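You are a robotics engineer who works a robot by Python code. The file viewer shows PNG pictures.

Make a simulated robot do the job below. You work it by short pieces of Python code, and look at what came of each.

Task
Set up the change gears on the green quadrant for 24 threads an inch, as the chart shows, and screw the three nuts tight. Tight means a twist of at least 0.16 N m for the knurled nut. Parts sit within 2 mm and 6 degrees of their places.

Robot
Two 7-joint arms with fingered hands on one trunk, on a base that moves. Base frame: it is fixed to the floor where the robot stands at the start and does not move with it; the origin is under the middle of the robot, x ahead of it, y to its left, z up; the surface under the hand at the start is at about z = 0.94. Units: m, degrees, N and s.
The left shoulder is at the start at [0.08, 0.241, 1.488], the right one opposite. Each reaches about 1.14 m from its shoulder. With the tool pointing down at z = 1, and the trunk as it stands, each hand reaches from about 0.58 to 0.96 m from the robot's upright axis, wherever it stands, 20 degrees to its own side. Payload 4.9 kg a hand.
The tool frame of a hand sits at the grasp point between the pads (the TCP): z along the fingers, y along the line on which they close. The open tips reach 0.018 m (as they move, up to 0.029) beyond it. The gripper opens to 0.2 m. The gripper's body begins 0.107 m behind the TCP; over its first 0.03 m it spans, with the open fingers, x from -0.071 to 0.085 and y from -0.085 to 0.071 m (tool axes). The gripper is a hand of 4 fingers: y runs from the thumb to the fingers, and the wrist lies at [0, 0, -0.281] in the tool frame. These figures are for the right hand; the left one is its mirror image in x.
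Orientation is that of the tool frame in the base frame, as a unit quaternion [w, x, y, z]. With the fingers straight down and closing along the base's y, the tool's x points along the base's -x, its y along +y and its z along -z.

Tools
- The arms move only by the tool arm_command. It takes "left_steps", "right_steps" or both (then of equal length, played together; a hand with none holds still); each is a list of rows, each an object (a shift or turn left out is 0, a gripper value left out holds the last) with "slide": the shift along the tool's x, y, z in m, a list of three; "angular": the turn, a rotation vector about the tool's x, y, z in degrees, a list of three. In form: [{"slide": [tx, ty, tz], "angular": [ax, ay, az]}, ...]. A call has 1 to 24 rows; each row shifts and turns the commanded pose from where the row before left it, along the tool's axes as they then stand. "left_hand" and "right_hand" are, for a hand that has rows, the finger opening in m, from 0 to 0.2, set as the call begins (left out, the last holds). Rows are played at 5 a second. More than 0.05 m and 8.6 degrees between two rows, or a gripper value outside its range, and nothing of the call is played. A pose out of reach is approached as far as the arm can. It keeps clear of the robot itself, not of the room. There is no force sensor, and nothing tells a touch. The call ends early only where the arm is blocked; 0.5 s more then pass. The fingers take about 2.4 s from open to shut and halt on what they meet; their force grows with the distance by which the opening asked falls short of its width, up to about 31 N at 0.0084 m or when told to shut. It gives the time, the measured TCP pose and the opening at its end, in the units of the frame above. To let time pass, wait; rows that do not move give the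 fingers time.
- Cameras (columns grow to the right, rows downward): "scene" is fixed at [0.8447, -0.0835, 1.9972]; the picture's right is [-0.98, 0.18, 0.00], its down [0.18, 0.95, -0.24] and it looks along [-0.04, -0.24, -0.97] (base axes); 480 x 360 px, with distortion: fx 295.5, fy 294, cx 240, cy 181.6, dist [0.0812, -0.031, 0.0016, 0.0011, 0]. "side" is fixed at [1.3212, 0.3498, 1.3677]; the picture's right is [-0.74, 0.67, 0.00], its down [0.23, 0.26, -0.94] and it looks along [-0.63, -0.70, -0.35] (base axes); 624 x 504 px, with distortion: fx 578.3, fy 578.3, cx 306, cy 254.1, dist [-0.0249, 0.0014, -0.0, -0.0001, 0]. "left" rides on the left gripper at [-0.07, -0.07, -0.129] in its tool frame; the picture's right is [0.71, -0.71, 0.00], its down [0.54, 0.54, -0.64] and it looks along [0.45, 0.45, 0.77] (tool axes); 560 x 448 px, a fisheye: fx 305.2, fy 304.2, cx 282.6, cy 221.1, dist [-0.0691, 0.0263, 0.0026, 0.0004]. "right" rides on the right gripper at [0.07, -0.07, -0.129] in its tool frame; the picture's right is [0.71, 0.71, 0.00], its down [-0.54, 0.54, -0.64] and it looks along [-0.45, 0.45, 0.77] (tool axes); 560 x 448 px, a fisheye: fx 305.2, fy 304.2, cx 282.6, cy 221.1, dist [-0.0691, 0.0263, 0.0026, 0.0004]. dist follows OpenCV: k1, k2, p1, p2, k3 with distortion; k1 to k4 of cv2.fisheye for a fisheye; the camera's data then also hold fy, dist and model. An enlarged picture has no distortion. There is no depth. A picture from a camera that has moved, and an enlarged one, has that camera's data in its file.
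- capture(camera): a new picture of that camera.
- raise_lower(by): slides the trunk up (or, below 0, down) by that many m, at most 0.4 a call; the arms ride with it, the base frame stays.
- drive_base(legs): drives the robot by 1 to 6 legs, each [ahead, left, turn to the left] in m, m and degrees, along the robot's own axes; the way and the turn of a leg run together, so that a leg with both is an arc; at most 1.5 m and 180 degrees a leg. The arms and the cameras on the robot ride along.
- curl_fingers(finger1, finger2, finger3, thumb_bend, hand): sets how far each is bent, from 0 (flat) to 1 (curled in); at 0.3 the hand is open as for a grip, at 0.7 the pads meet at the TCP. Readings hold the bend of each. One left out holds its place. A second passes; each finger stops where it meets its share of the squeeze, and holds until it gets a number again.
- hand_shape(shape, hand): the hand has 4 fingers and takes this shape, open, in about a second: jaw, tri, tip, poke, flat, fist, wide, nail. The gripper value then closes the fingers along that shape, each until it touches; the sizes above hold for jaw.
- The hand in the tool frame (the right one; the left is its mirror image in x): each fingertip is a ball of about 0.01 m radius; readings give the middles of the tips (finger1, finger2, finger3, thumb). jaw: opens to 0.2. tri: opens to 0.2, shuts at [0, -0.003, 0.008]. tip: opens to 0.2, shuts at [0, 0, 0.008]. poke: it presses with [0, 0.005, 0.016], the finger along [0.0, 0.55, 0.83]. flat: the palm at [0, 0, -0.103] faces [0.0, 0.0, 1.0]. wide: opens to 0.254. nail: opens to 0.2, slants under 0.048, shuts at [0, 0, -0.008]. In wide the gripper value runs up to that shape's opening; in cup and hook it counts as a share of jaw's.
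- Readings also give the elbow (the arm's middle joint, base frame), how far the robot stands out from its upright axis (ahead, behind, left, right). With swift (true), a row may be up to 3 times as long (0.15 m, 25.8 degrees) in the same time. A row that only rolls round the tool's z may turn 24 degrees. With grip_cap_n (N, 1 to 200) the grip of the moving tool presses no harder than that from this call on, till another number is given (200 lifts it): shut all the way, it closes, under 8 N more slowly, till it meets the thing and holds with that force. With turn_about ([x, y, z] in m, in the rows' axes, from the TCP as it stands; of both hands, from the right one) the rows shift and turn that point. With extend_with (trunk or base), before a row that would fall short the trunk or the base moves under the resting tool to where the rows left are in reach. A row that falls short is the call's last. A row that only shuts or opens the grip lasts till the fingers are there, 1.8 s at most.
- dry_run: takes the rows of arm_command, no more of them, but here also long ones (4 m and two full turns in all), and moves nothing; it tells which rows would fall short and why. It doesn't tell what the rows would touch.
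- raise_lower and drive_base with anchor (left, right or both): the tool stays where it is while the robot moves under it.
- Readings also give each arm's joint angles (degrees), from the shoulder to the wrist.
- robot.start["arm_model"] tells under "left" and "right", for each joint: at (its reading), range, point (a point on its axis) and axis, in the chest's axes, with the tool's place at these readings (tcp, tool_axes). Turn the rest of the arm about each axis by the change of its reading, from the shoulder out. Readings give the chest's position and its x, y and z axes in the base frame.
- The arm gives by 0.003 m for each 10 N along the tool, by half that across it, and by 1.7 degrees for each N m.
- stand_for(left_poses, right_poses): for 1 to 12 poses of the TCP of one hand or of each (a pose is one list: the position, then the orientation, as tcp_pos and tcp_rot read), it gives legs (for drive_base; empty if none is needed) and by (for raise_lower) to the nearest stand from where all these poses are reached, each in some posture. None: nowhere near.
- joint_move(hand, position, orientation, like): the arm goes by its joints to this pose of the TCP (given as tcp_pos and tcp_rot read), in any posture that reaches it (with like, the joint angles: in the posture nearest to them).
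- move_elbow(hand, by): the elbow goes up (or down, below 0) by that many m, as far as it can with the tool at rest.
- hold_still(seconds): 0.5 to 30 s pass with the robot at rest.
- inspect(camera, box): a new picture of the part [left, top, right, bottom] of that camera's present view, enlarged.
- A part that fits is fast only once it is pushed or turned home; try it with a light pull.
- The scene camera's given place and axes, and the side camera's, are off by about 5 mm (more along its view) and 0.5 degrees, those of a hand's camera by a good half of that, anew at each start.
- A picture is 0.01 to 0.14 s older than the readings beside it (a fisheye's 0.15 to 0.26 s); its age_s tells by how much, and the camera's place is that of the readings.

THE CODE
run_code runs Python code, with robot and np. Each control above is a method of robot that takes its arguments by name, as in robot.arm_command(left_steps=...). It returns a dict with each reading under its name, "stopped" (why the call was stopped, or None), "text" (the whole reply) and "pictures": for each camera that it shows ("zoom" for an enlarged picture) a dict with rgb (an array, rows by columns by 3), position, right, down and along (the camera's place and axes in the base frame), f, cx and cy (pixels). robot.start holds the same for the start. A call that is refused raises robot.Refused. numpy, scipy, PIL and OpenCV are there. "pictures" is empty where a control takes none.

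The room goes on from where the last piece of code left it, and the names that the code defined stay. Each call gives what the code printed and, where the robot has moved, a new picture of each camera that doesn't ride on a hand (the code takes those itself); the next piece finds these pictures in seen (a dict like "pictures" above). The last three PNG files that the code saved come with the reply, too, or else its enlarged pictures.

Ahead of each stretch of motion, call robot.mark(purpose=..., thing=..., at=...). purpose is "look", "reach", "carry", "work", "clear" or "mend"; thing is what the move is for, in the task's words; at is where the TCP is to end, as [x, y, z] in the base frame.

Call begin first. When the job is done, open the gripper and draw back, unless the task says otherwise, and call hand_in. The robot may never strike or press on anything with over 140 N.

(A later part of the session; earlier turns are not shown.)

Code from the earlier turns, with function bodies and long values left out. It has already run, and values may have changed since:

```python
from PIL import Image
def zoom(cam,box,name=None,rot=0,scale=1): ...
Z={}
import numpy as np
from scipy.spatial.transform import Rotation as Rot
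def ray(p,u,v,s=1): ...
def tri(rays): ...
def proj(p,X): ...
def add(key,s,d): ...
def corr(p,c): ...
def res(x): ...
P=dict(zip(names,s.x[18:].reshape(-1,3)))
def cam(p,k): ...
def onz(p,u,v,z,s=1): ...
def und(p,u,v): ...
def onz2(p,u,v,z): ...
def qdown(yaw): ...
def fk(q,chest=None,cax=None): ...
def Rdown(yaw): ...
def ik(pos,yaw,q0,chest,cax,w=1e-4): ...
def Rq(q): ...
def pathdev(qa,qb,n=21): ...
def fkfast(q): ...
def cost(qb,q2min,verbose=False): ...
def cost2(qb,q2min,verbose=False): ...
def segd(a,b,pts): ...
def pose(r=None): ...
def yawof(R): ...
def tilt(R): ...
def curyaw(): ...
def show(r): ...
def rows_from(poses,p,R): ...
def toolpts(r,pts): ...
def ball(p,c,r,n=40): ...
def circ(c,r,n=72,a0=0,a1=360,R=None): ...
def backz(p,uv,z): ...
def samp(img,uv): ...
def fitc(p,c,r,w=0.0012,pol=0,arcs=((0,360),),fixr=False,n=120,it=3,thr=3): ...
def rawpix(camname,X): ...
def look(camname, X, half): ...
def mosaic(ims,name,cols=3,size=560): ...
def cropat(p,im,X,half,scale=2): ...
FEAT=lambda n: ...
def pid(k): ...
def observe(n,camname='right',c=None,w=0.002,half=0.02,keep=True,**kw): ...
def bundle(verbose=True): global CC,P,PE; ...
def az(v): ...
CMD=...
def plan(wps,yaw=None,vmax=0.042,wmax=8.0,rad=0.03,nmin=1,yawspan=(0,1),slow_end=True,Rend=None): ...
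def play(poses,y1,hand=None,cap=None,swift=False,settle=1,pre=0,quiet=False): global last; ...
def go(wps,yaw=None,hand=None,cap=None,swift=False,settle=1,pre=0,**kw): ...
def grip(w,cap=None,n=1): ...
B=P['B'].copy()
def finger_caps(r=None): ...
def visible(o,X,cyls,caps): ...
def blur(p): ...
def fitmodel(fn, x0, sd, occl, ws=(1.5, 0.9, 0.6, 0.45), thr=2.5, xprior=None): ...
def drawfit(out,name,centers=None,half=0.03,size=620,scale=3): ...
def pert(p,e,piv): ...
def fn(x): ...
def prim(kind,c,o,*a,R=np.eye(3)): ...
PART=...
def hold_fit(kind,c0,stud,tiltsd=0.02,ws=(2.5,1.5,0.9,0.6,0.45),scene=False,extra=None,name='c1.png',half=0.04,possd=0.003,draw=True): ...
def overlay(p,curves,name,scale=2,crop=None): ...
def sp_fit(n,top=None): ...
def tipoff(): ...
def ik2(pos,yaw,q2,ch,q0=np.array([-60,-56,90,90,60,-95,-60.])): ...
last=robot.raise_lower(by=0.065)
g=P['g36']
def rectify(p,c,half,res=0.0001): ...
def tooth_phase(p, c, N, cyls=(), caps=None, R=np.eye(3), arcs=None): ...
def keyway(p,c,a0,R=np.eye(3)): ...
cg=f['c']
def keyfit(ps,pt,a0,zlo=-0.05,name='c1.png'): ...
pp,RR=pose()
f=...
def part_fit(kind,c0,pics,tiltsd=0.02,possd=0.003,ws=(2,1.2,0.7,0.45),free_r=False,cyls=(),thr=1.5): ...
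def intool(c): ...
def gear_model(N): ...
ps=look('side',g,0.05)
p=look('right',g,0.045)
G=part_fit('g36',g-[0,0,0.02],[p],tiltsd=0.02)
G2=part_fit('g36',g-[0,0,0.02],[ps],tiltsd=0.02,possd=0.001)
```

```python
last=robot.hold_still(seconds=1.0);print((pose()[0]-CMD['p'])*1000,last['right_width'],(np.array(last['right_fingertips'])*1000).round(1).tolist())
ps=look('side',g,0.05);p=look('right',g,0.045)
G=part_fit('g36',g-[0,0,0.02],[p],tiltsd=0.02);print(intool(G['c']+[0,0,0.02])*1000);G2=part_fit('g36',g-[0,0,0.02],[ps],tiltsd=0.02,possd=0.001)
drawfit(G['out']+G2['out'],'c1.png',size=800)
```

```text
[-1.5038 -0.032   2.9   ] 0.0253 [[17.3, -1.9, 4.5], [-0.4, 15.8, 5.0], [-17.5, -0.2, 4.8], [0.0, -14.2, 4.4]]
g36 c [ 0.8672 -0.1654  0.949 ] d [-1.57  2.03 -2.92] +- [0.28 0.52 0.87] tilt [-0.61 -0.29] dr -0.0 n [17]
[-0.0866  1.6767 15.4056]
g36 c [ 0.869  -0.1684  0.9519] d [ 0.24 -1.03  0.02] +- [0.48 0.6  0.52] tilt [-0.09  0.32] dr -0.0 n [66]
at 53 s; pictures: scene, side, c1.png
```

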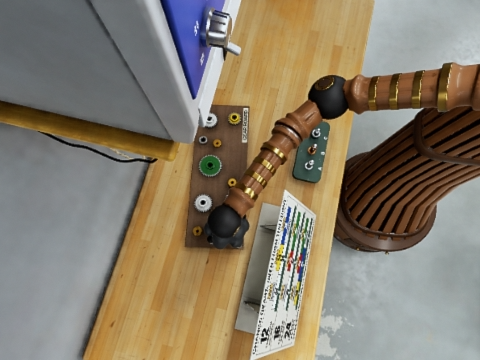

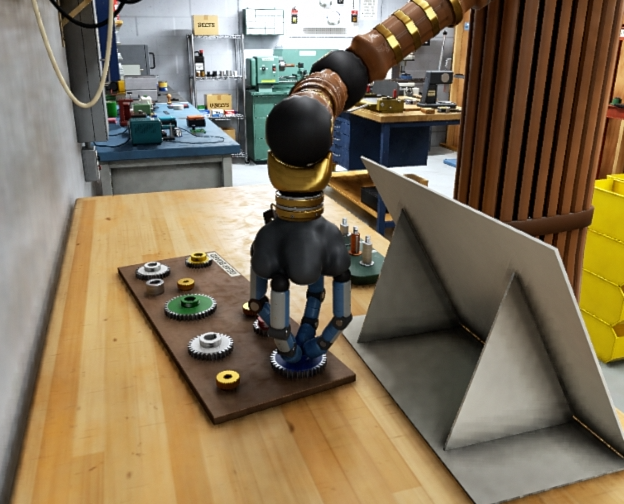

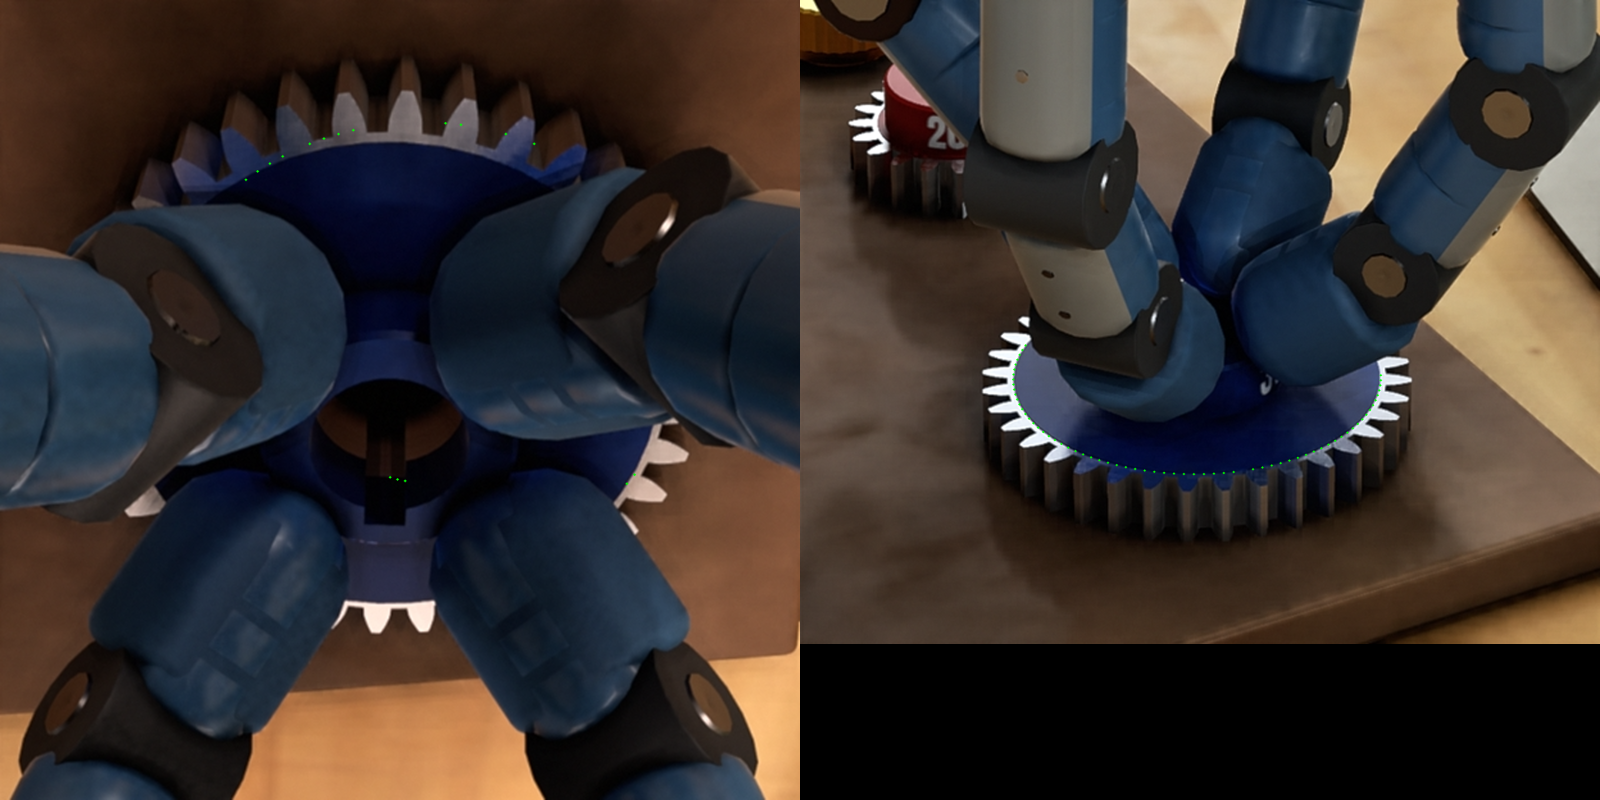

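```python
robot.mark(purpose='mend',thing='36 gear',at=[g[0],g[1],0.979])
grip(0.036,n=1)
last=robot.hold_still(seconds=0.5);print((pose()[0]-CMD['p'])*1000,last['right_width'],(np.array(last['right_fingertips'])*1000).round(1).tolist())
ps=look('side',g,0.05);p=look('right',g,0.045)
G=part_fit('g36',g-[0,0,0.02],[p],tiltsd=0.003);print(intool(G['c']+[0,0,0.02])*1000);G2=part_fit('g36',g-[0,0,0.02],[ps],tiltsd=0.003,possd=0.001)
drawfit(G['out']+G2['out'],'c1.png',size=800)
print(tooth_phase(p,G['c']+[0,0,0.01],36))
```

```text
1 rows t 54.5 pos [ 0.8687 -0.1681  0.9818] err [-0.5 -1.2  0.3] rot err [-0.17 -0.27 -0.21] w 0.037 q [-71.8, -54.3, 95.1, 81.7, 53.7, -88.9, -71.5] elbow [0.5449, -0.4304, 1.2952]
tips [[28.2, 0.4, 8.2], [0.3, 28.8, 7.8], [-28.0, -0.5, 7.5], [0.1, -29.9, 9.4]]
[-0.5038 -0.232  -0.2   ] 0.0355 [[27.9, -0.3, 8.3], [0.6, 27.7, 8.1], [-28.0, -0.5, 7.5], [-0.3, -28.6, 8.7]]
g36 c [ 0.8697 -0.1672  0.9517] d [ 0.96  0.18 -0.18] +- [0.05 0.11 0.16] tilt [0.13 0.02] dr -0.0 n [94]
[-0.8472 -0.4671  9.5702]
g36 c [ 0.8693 -0.1682  0.952 ] d [ 0.54 -0.8   0.07] +- [0.55 0.61 0.47] tilt [-0.   -0.02] dr 0.0 n [58]
(np.float64(6.327496356174821), [(0, -0.18), (60, 0.08), (120, 0.15), (150, 0.1), (210, 0.25), (240, -0.17), (330, 0.03)])
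at 55 s; pictures: scene, side, c1.png
```

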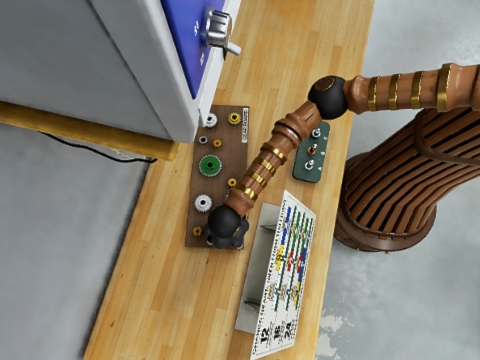

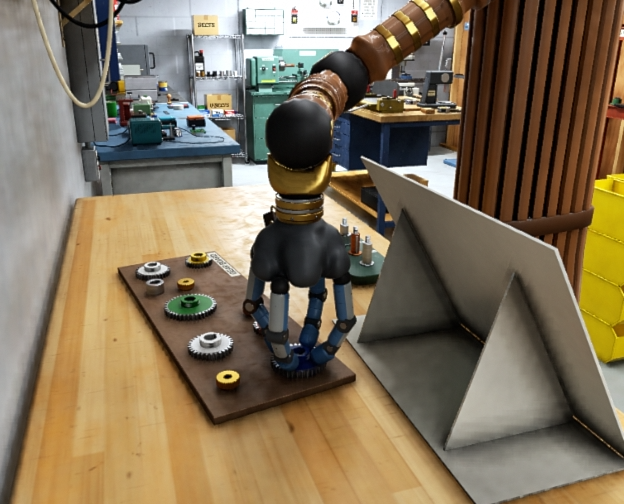

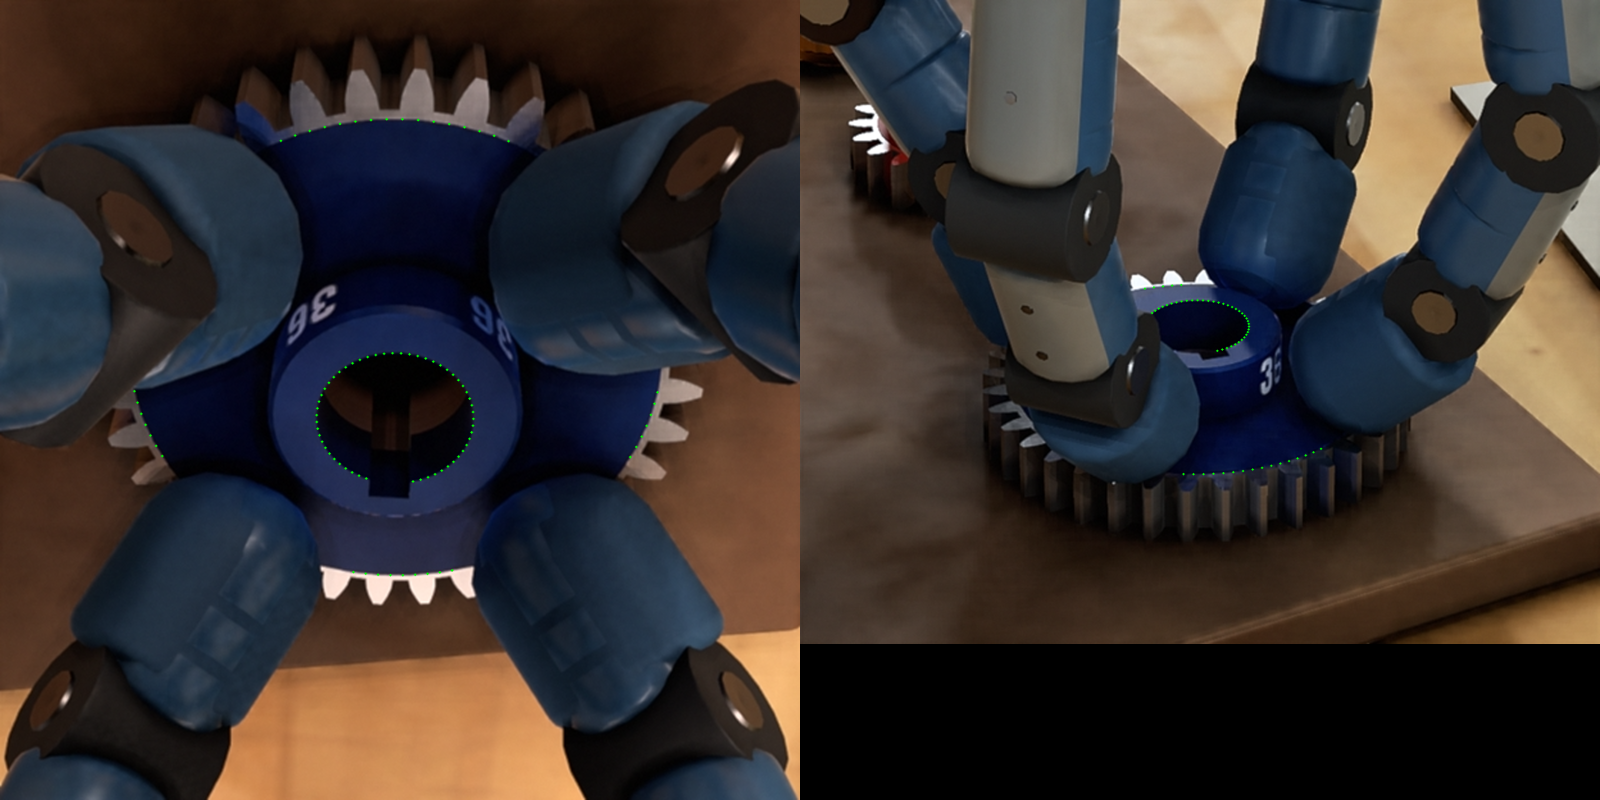

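```python
def tips(): return (np.array(last['right_fingertips'])*1000).round(1).tolist()
c0=CMD['p'].copy();go([c0+[0.0005,0,-0.003]],nmin=2,settle=2);print(tips())
p=look('right',g,0.045)
G=part_fit('g36',G['c'],[p],tiltsd=0.003);print(intool(G['c']+[0,0,0.02])*1000)
ps=look('side',g,0.05);overlay(ps,[(ball(ps,c,0.01),(255,0,0)) for c in toolpts(last,last['right_fingertips'])],'c1.png');
```

```text
4 rows t 56.3 pos [ 0.8683 -0.1664  0.9812] err [-1.4  0.5  2.7] rot err [-0.15 -0.39 -0.21] w 0.0355 q [-71.9, -54.3, 95.1, 81.4, 53.7, -88.7, -71.6] elbow [0.5426, -0.4324, 1.2974]
[[26.1, -0.6, 8.6], [0.1, 27.1, 7.8], [-27.2, -0.2, 7.9], [0.3, -26.7, 8.7]]
g36 c [ 0.8689 -0.1674  0.9518] d [-0.79 -0.22  0.11] +- [0.05 0.11 0.17] tilt [ 0.11 -0.01] dr -0.0 n [92]
[-0.0836 -1.151   9.3602]
at 56 s; pictures: scene, side, c1.png
```

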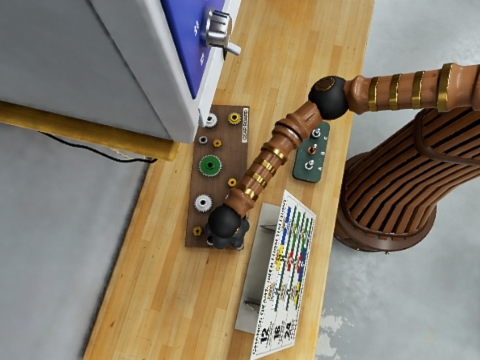

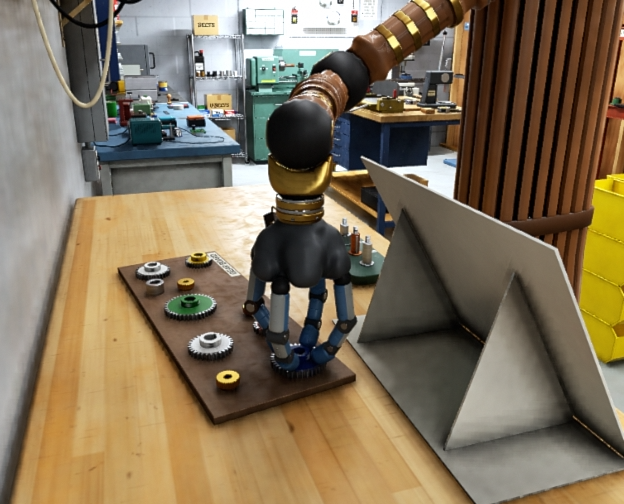

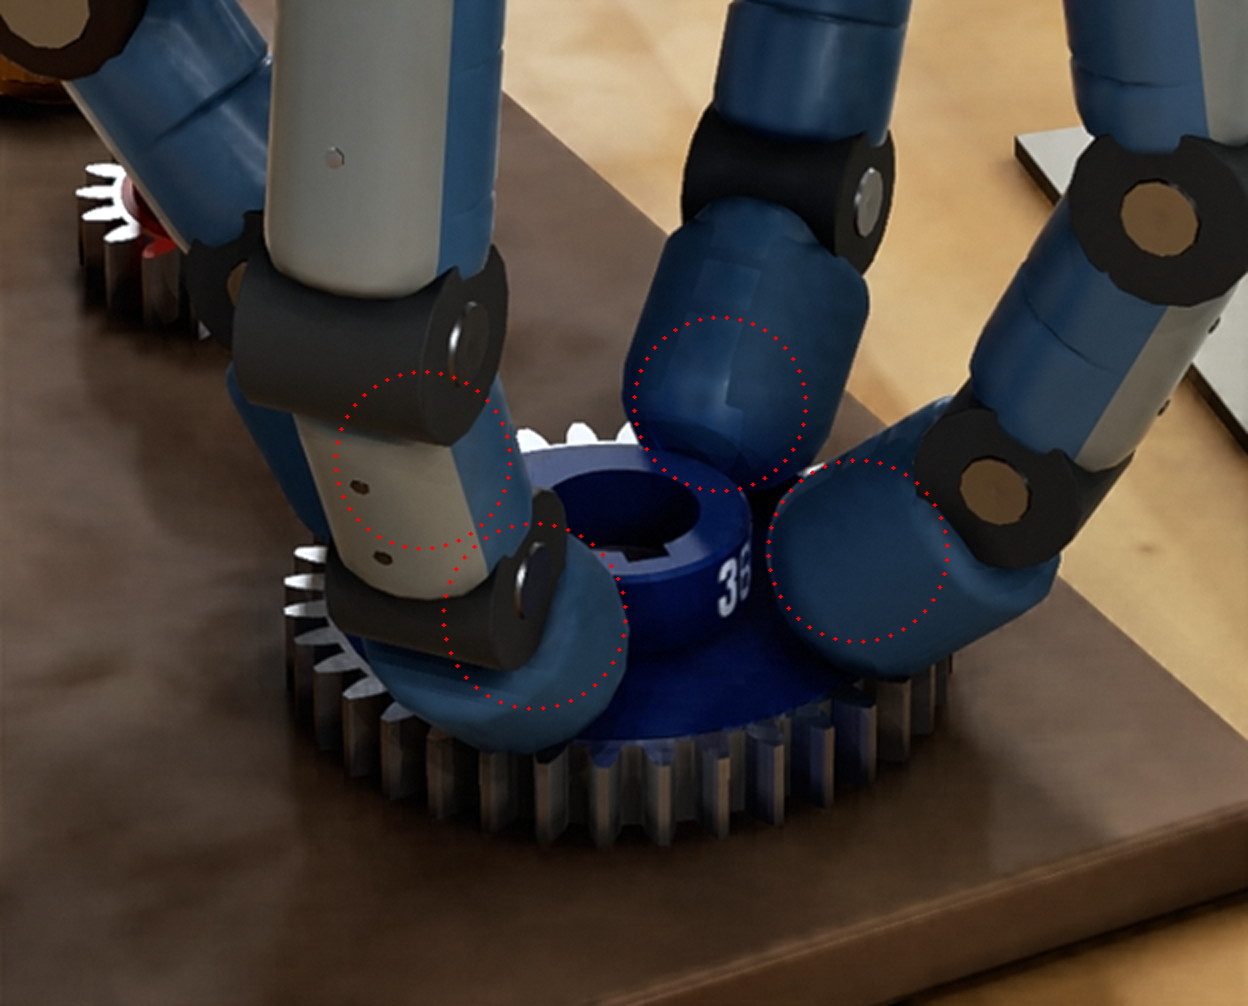

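```python
grip(0.024,cap=8,n=3)
last=robot.hold_still(seconds=0.5);print((pose()[0]-CMD['p'])*1000,last['right_width'],tips(),last['right_bend'])
ps=look('side',g,0.05);p=look('right',g,0.045)
G=part_fit('g36',G['c'],[p],tiltsd=0.02);print(intool(G['c']+[0,0,0.02])*1000);G2=part_fit('g36',G['c'],[ps],tiltsd=0.02,possd=0.001)
drawfit(G['out']+G2['out'],'c1.png',size=800)
```

```text
3 rows t 57.3 pos [ 0.8689 -0.1681  0.98  ] err [-0.8 -1.2  1.5] rot err [-0.37 -0.44 -0.21] w 0.0307 q [-71.9, -54.3, 94.9, 81.4, 53.5, -88.8, -71.5] elbow [0.5445, -0.4274, 1.2935]
tips [[22.5, -0.3, 6.7], [0.0, 21.9, 7.1], [-23.2, -1.2, 6.4], [-0.2, -23.5, 6.6]]
[-0.8038 -1.332   1.5   ] 0.0306 [[22.5, -0.3, 6.7], [0.0, 21.9, 7.1], [-23.2, -1.2, 6.4], [-0.2, -23.5, 6.6]] [0.66, 0.66, 0.65, 0.64]
g36 c [ 0.8695 -0.1683  0.9507] d [ 0.59 -0.92 -1.17] +- [0.06 0.14 0.21] tilt [ 0.23 -0.1 ] dr -0.0 n [80]
[-0.4496 -0.2909  9.3284]
g36 c [ 0.8689 -0.1686  0.9516] d [-0.65 -0.29  0.9 ] +- [0.57 0.64 0.49] tilt [0.02 0.02] dr -0.0 n [51]
at 58 s; pictures: scene, side, c1.png
```

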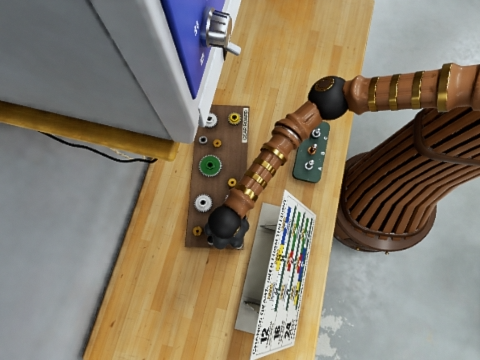

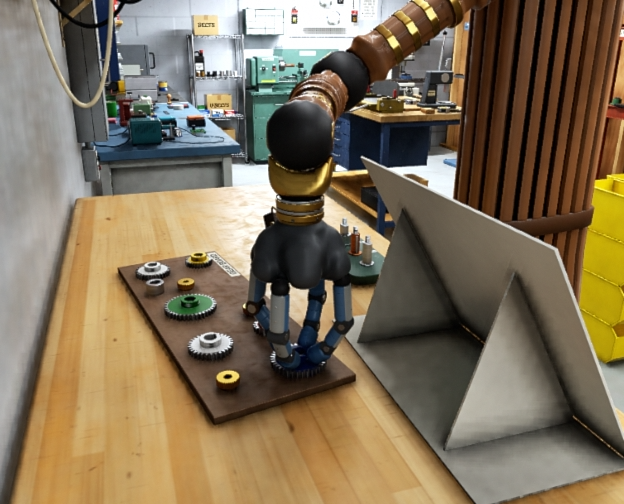

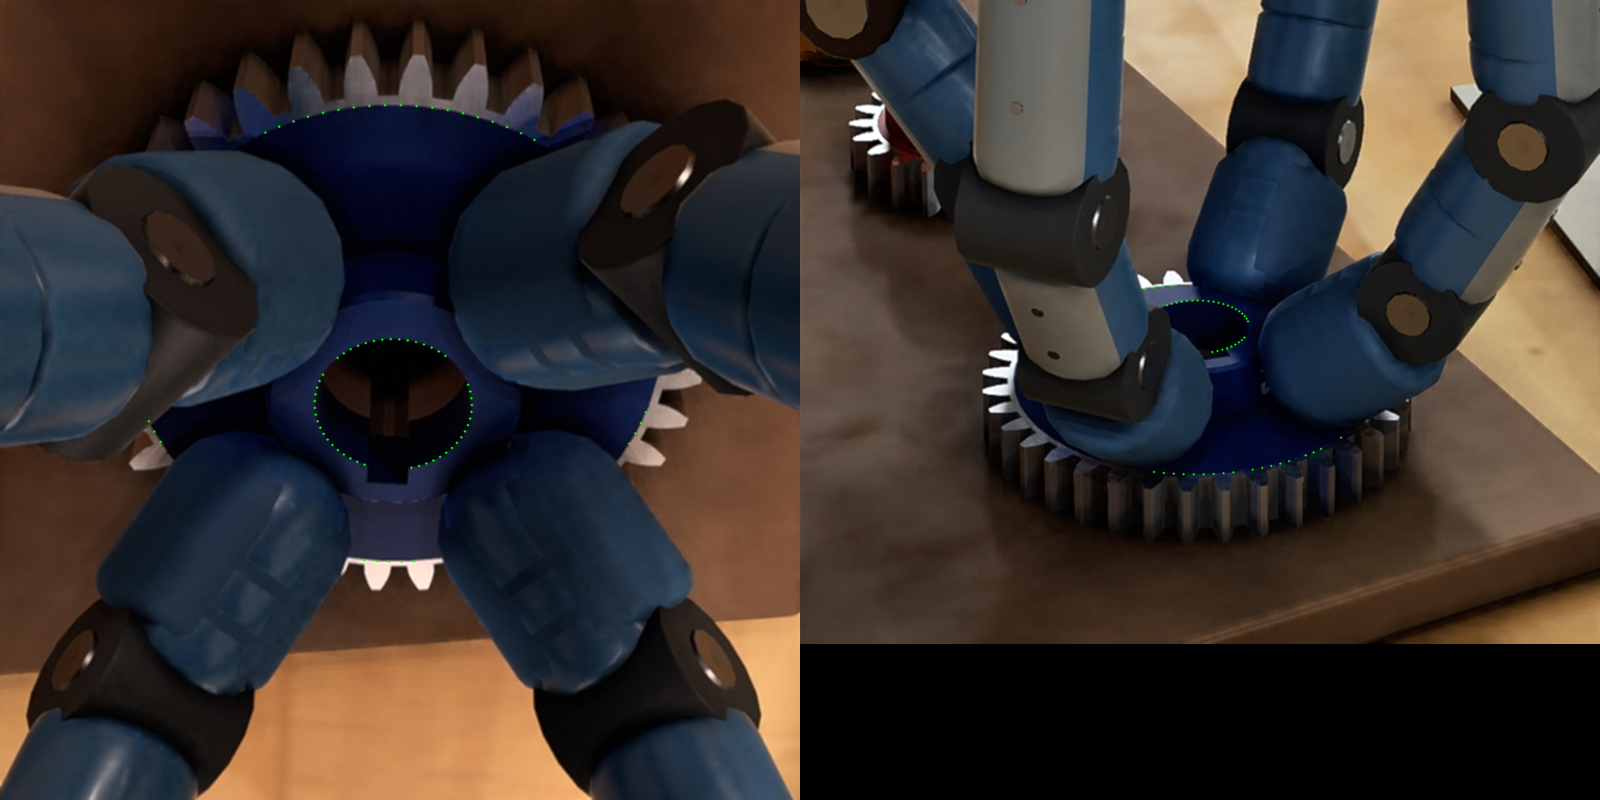

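```python
robot.mark(purpose='carry',thing='36 gear',at=[B[0],B[1],0.994])
c0=CMD['p'].copy();go([c0+[0,0,0.014]],vmax=0.004,settle=2);print(tips())
ps=look('side',g,0.05);p=look('right',g+[0,0,0.01],0.045)
overlay(ps,[circ(g-[0,0,0.02],0.038,72)],'c1.png');overlay(p,[],'c2.png');
```

```text
7 rows t 59.7 pos [ 0.8692 -0.1686  0.9921] err [-0.5 -1.7 -0.4] rot err [ 0.05 -0.22 -0.21] w 0.0244 q [-71.5, -54.9, 95.3, 82.6, 54.3, -89.7, -71.2] elbow [0.5443, -0.4373, 1.2993]
[[18.3, 0.4, 7.6], [0.4, 18.8, 7.7], [-19.1, 0.3, 7.4], [0.2, -19.7, 7.1]]
at 60 s; pictures: scene, side, c1.png, c2.png
```

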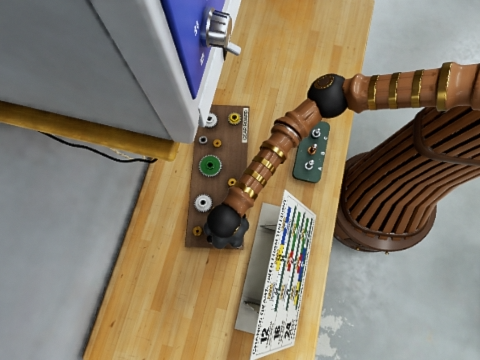

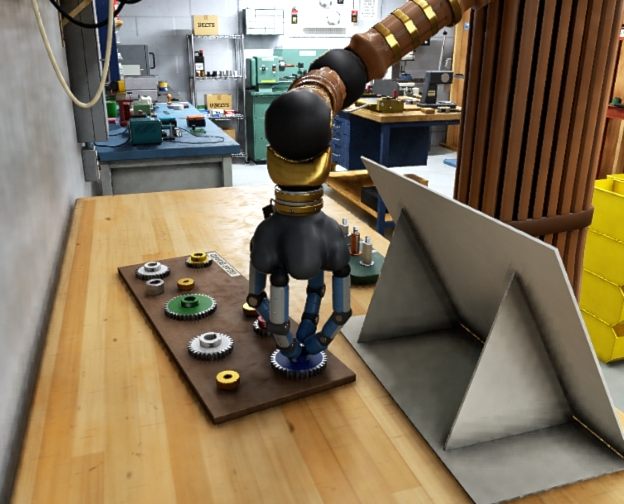

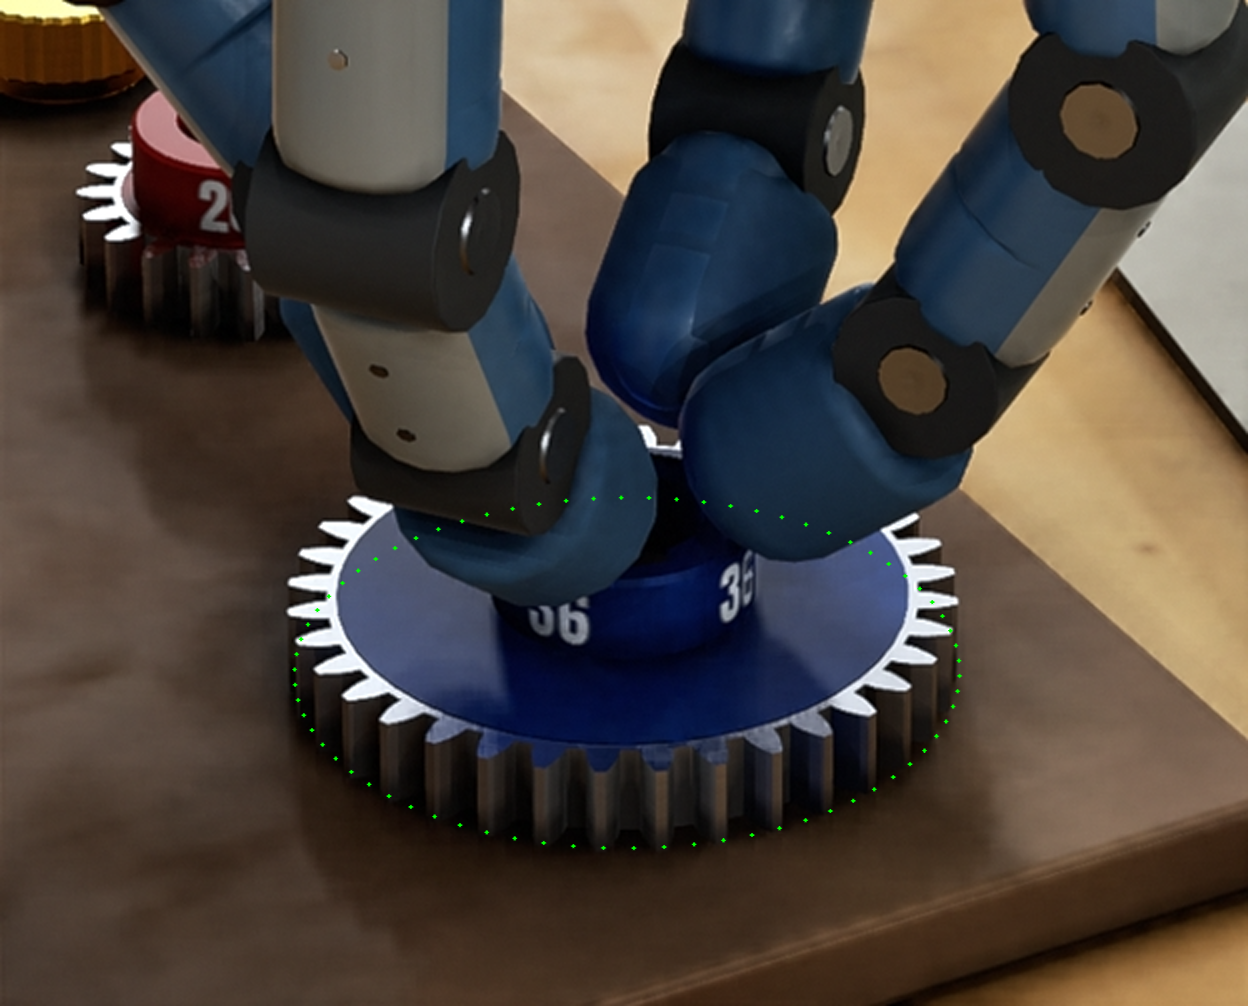

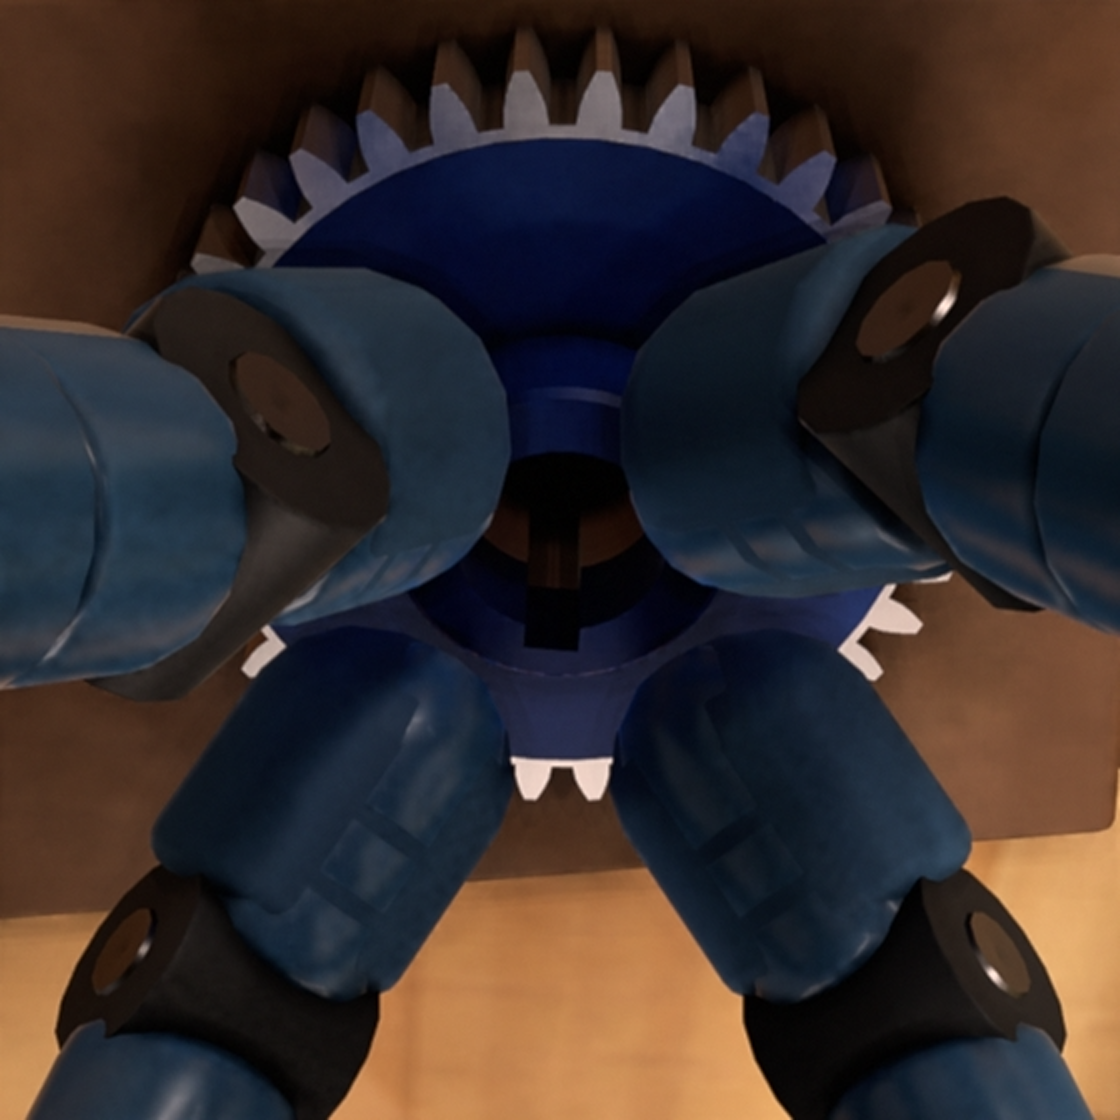

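```python
robot.mark(purpose='mend',thing='36 gear',at=[g[0],g[1],1.015])
c0=CMD['p'].copy();go([(c0[0],c0[1],1.015)],hand=0.04,nmin=3,settle=0)
last=robot.hand_shape(shape='nail',hand='right');print(last['right_width'],tips(),last['right_bend'])
```

```text
3 rows t 60.7 pos [ 0.8702 -0.1656  1.0139] err [ 0.5  1.3 -1.1] rot err [ 0.05 -0.22 -0.21] w 0.0406 q [-71.4, -55.6, 96.8, 84.4, 54.8, -92.1, -70.6] elbow [0.5454, -0.4336, 1.3048]
0.1923 [[137.7, -0.3, -7.4], [0.2, 108.7, 8.7], [-138.7, 0.0, -6.3], [0.4, -109.3, 9.1]] [0.1, 0.3, 0.07, 0.32]
at 62 s; pictures: scene, side
```

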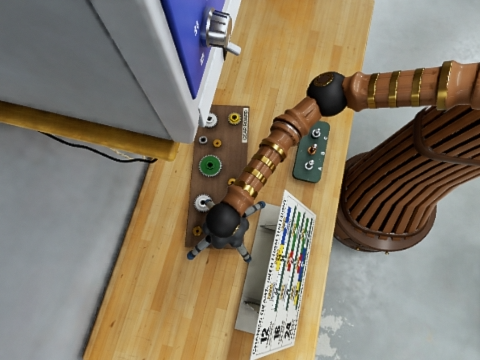

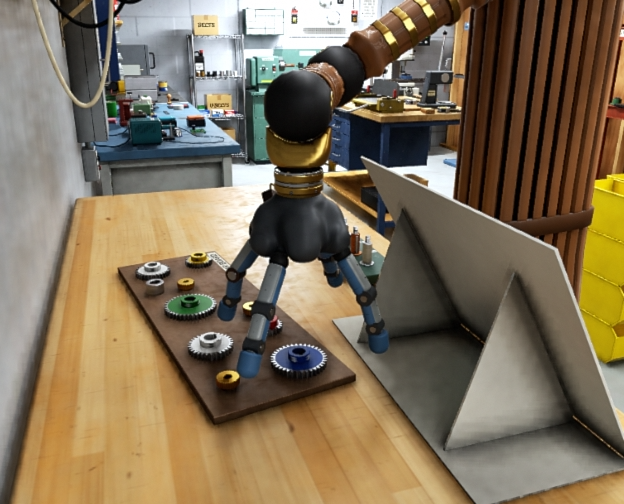

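```python
grip(0.04,n=1)
last=robot.hold_still(seconds=0.7);print((pose()[0]-CMD['p'])*1000,last['right_width'],tips(),last['right_bend'])
ps=look('side',pose()[0],0.06);overlay(ps,[(ball(ps,c,0.01),(255,0,0)) for c in toolpts(last,last['right_fingertips'])],'c1.png')
r=robot.capture(camera='right');Image.fromarray(r['pictures']['right']['rgb']).resize((1120,896)).save('c3.png')
```

```text
1 rows t 65.5 pos [ 0.8702 -0.1657  1.0137] err [ 0.5  1.2 -1.3] rot err [ 0.05 -0.22 -0.21] w 0.0401 q [-71.4, -55.6, 96.8, 84.4, 54.8, -92.1, -70.6] elbow [0.5454, -0.4336, 1.3048]
tips [[144.1, -0.6, -12.2], [-0.2, 28.2, -7.6], [-144.9, 0.2, -12.5], [-0.1, -29.6, -8.3]]
[ 0.4962  1.168  -1.3   ] 0.04 [[146.3, 0.1, -13.3], [-0.2, 28.2, -7.6], [-145.9, 0.0, -13.0], [-0.1, -29.6, -8.3]] [0.0, 0.68, 0.0, 0.57]
at 66 s; pictures: scene, side, c1.png, c3.png
```

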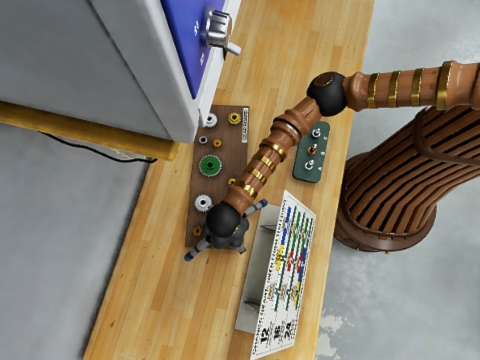

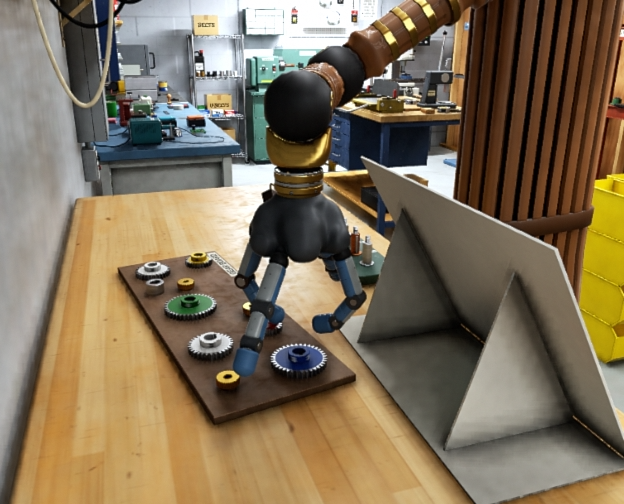

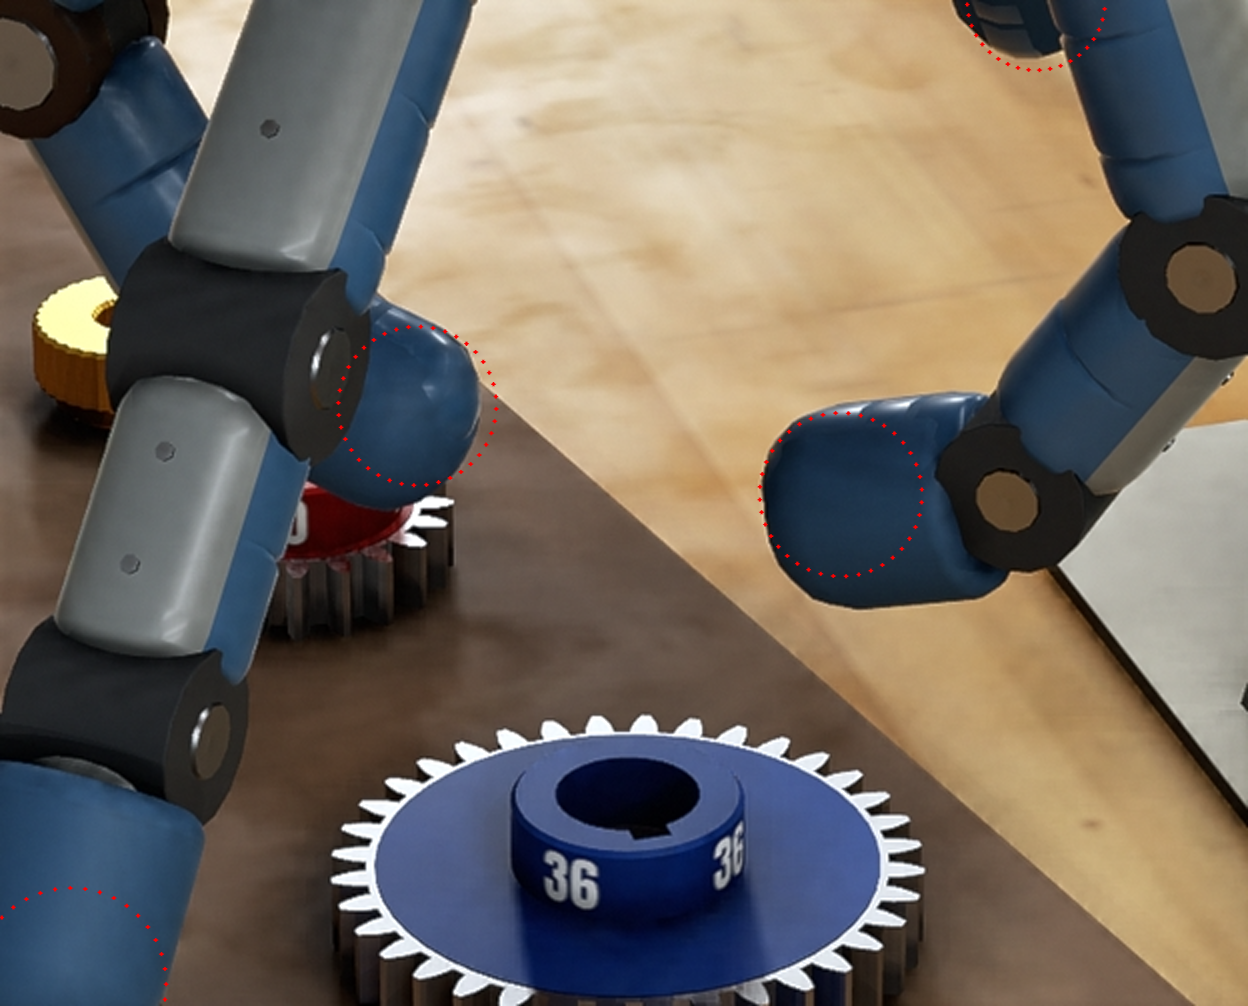

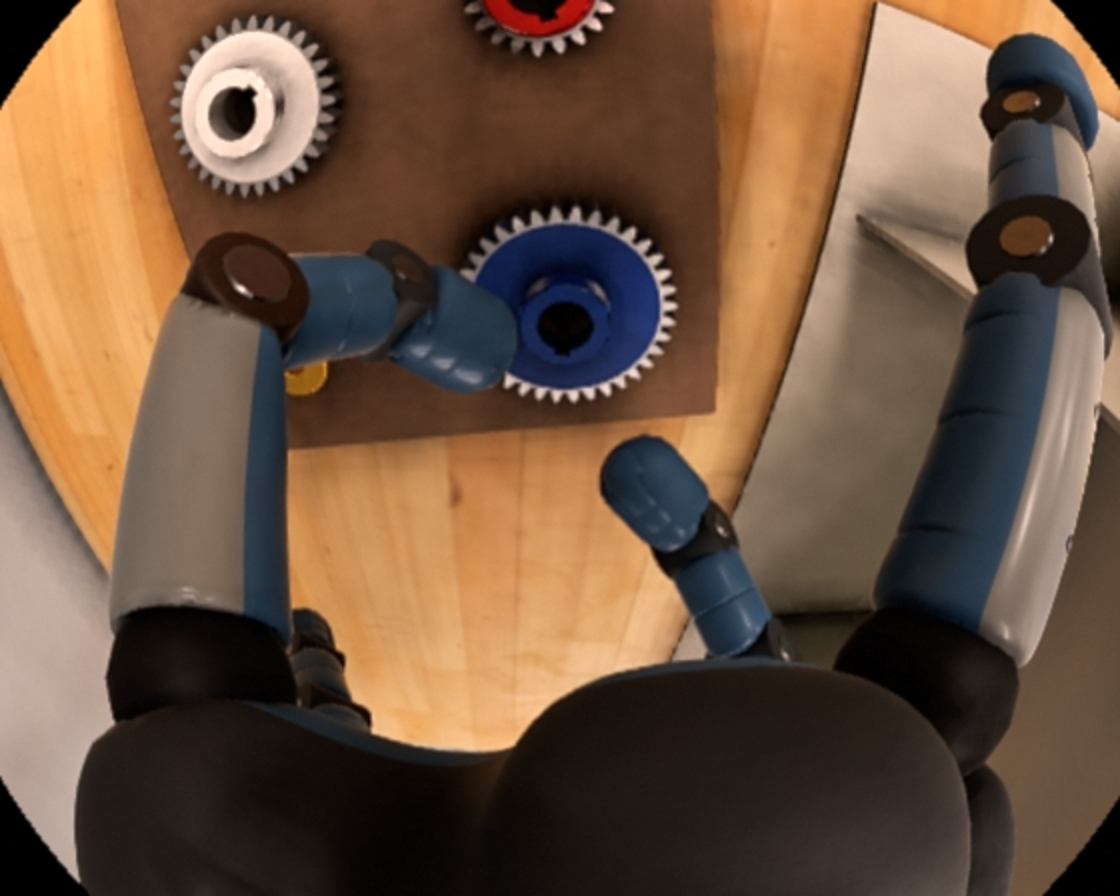

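```python
def finger_caps(r=None):
    r=r or last;caps=[];z=np.array([0,0,1.])
    for t in r['right_fingertips']:
        t=np.array(t);rad=np.linalg.norm(t[:2]);e=np.r_[t[:2]/rad,0];mcp=e*0.056+z*(-0.103)
        if rad>0.12: dip=t+(mcp-t)*0.2;pip=t+(mcp-t)*0.53
        elif r['right_shape']=='nail': dip=e*(rad+0.025)+z*(t[2]-0.006);pip=e*(rad+0.05)+z*(-0.047)
        else: dip=e*(rad+0.0225)+z*(t[2]-0.0145);pip=e*(0.054+0.5*rad)+z*(-0.044)
        ch=toolpts(r,[t+e*0.003,dip,pip,mcp])
        caps+=[(ch[0],ch[1],0.0148),(ch[1],ch[2],0.0145),(ch[2],ch[3],0.0155)]
    ch=toolpts(r,[[0,0,-0.17],[0,0,-0.3]]);caps.append((ch[0],ch[1],0.068))
    return caps
p=look('right',g,0.045)
G=part_fit('g36',G['c'],[p],tiltsd=0.003);print(intool(G['c']+[0,0,0.02])*1000);print(tooth_phase(p,G['c']+[0,0,0.01],36),keyway(p,G['c']+[0,0,0.02],66))
gc=G['c'].copy();e=pose()[0]-CMD['p']
go([(gc[0],gc[1]+0.0,0.9675)],vmax=0.015,settle=2);print(tips())
ps=look('side',g,0.05);p=look('right',g,0.045)
G=part_fit('g36',G['c'],[p],tiltsd=0.003);print(intool(G['c']+[0,0,0.02])*1000)
overlay(ps,[(ball(ps,c,0.01),(255,0,0)) for c in toolpts(last,last['right_fingertips'])],'c1.png');overlay(p,[],'c2.png');
```

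```text
g36 c [ 0.8703 -0.1665  0.9516] d [0.83 1.86 0.96] +- [0.03 0.08 0.15] tilt [ 0.17 -0.03] dr -0.0 n [148]
[ 0.3645 -0.7377 42.0602]
(np.float64(5.227002591512734), [(30, -0.0), (60, 0.0), (90, 0.03), (120, 0.06), (150, 0.09), (180, 0.13), (210, 0.1), (240, -0.09), (270, -0.25), (300, -0.2)]) [[65.1   5.01]
 [65.1   5.03]
 [65.1   5.  ]]
7 rows t 67.9 pos [ 0.8688 -0.1656  0.9654] err [-1.5  0.9 -2.1] rot err [ 0.05 -0.22 -0.21] w 0.04 q [-72.3, -53.5, 94.7, 80.1, 53.0, -87.5, -72.1] elbow [0.5415, -0.4257, 1.2925]
[[146.3, 0.1, -13.3], [-0.2, 28.2, -7.6], [-146.0, -0.4, -13.6], [-0.1, -29.6, -8.3]]
g36 c [ 0.8708 -0.167   0.9516] d [ 0.45 -0.52 -0.07] +- [0.03 0.09 0.12] tilt [ 0.11 -0.08] dr -0.0 n [136]
[-1.2307 -2.1274 -6.1672]
at 68 s; pictures: scene, side, c1.png, c2.png
```

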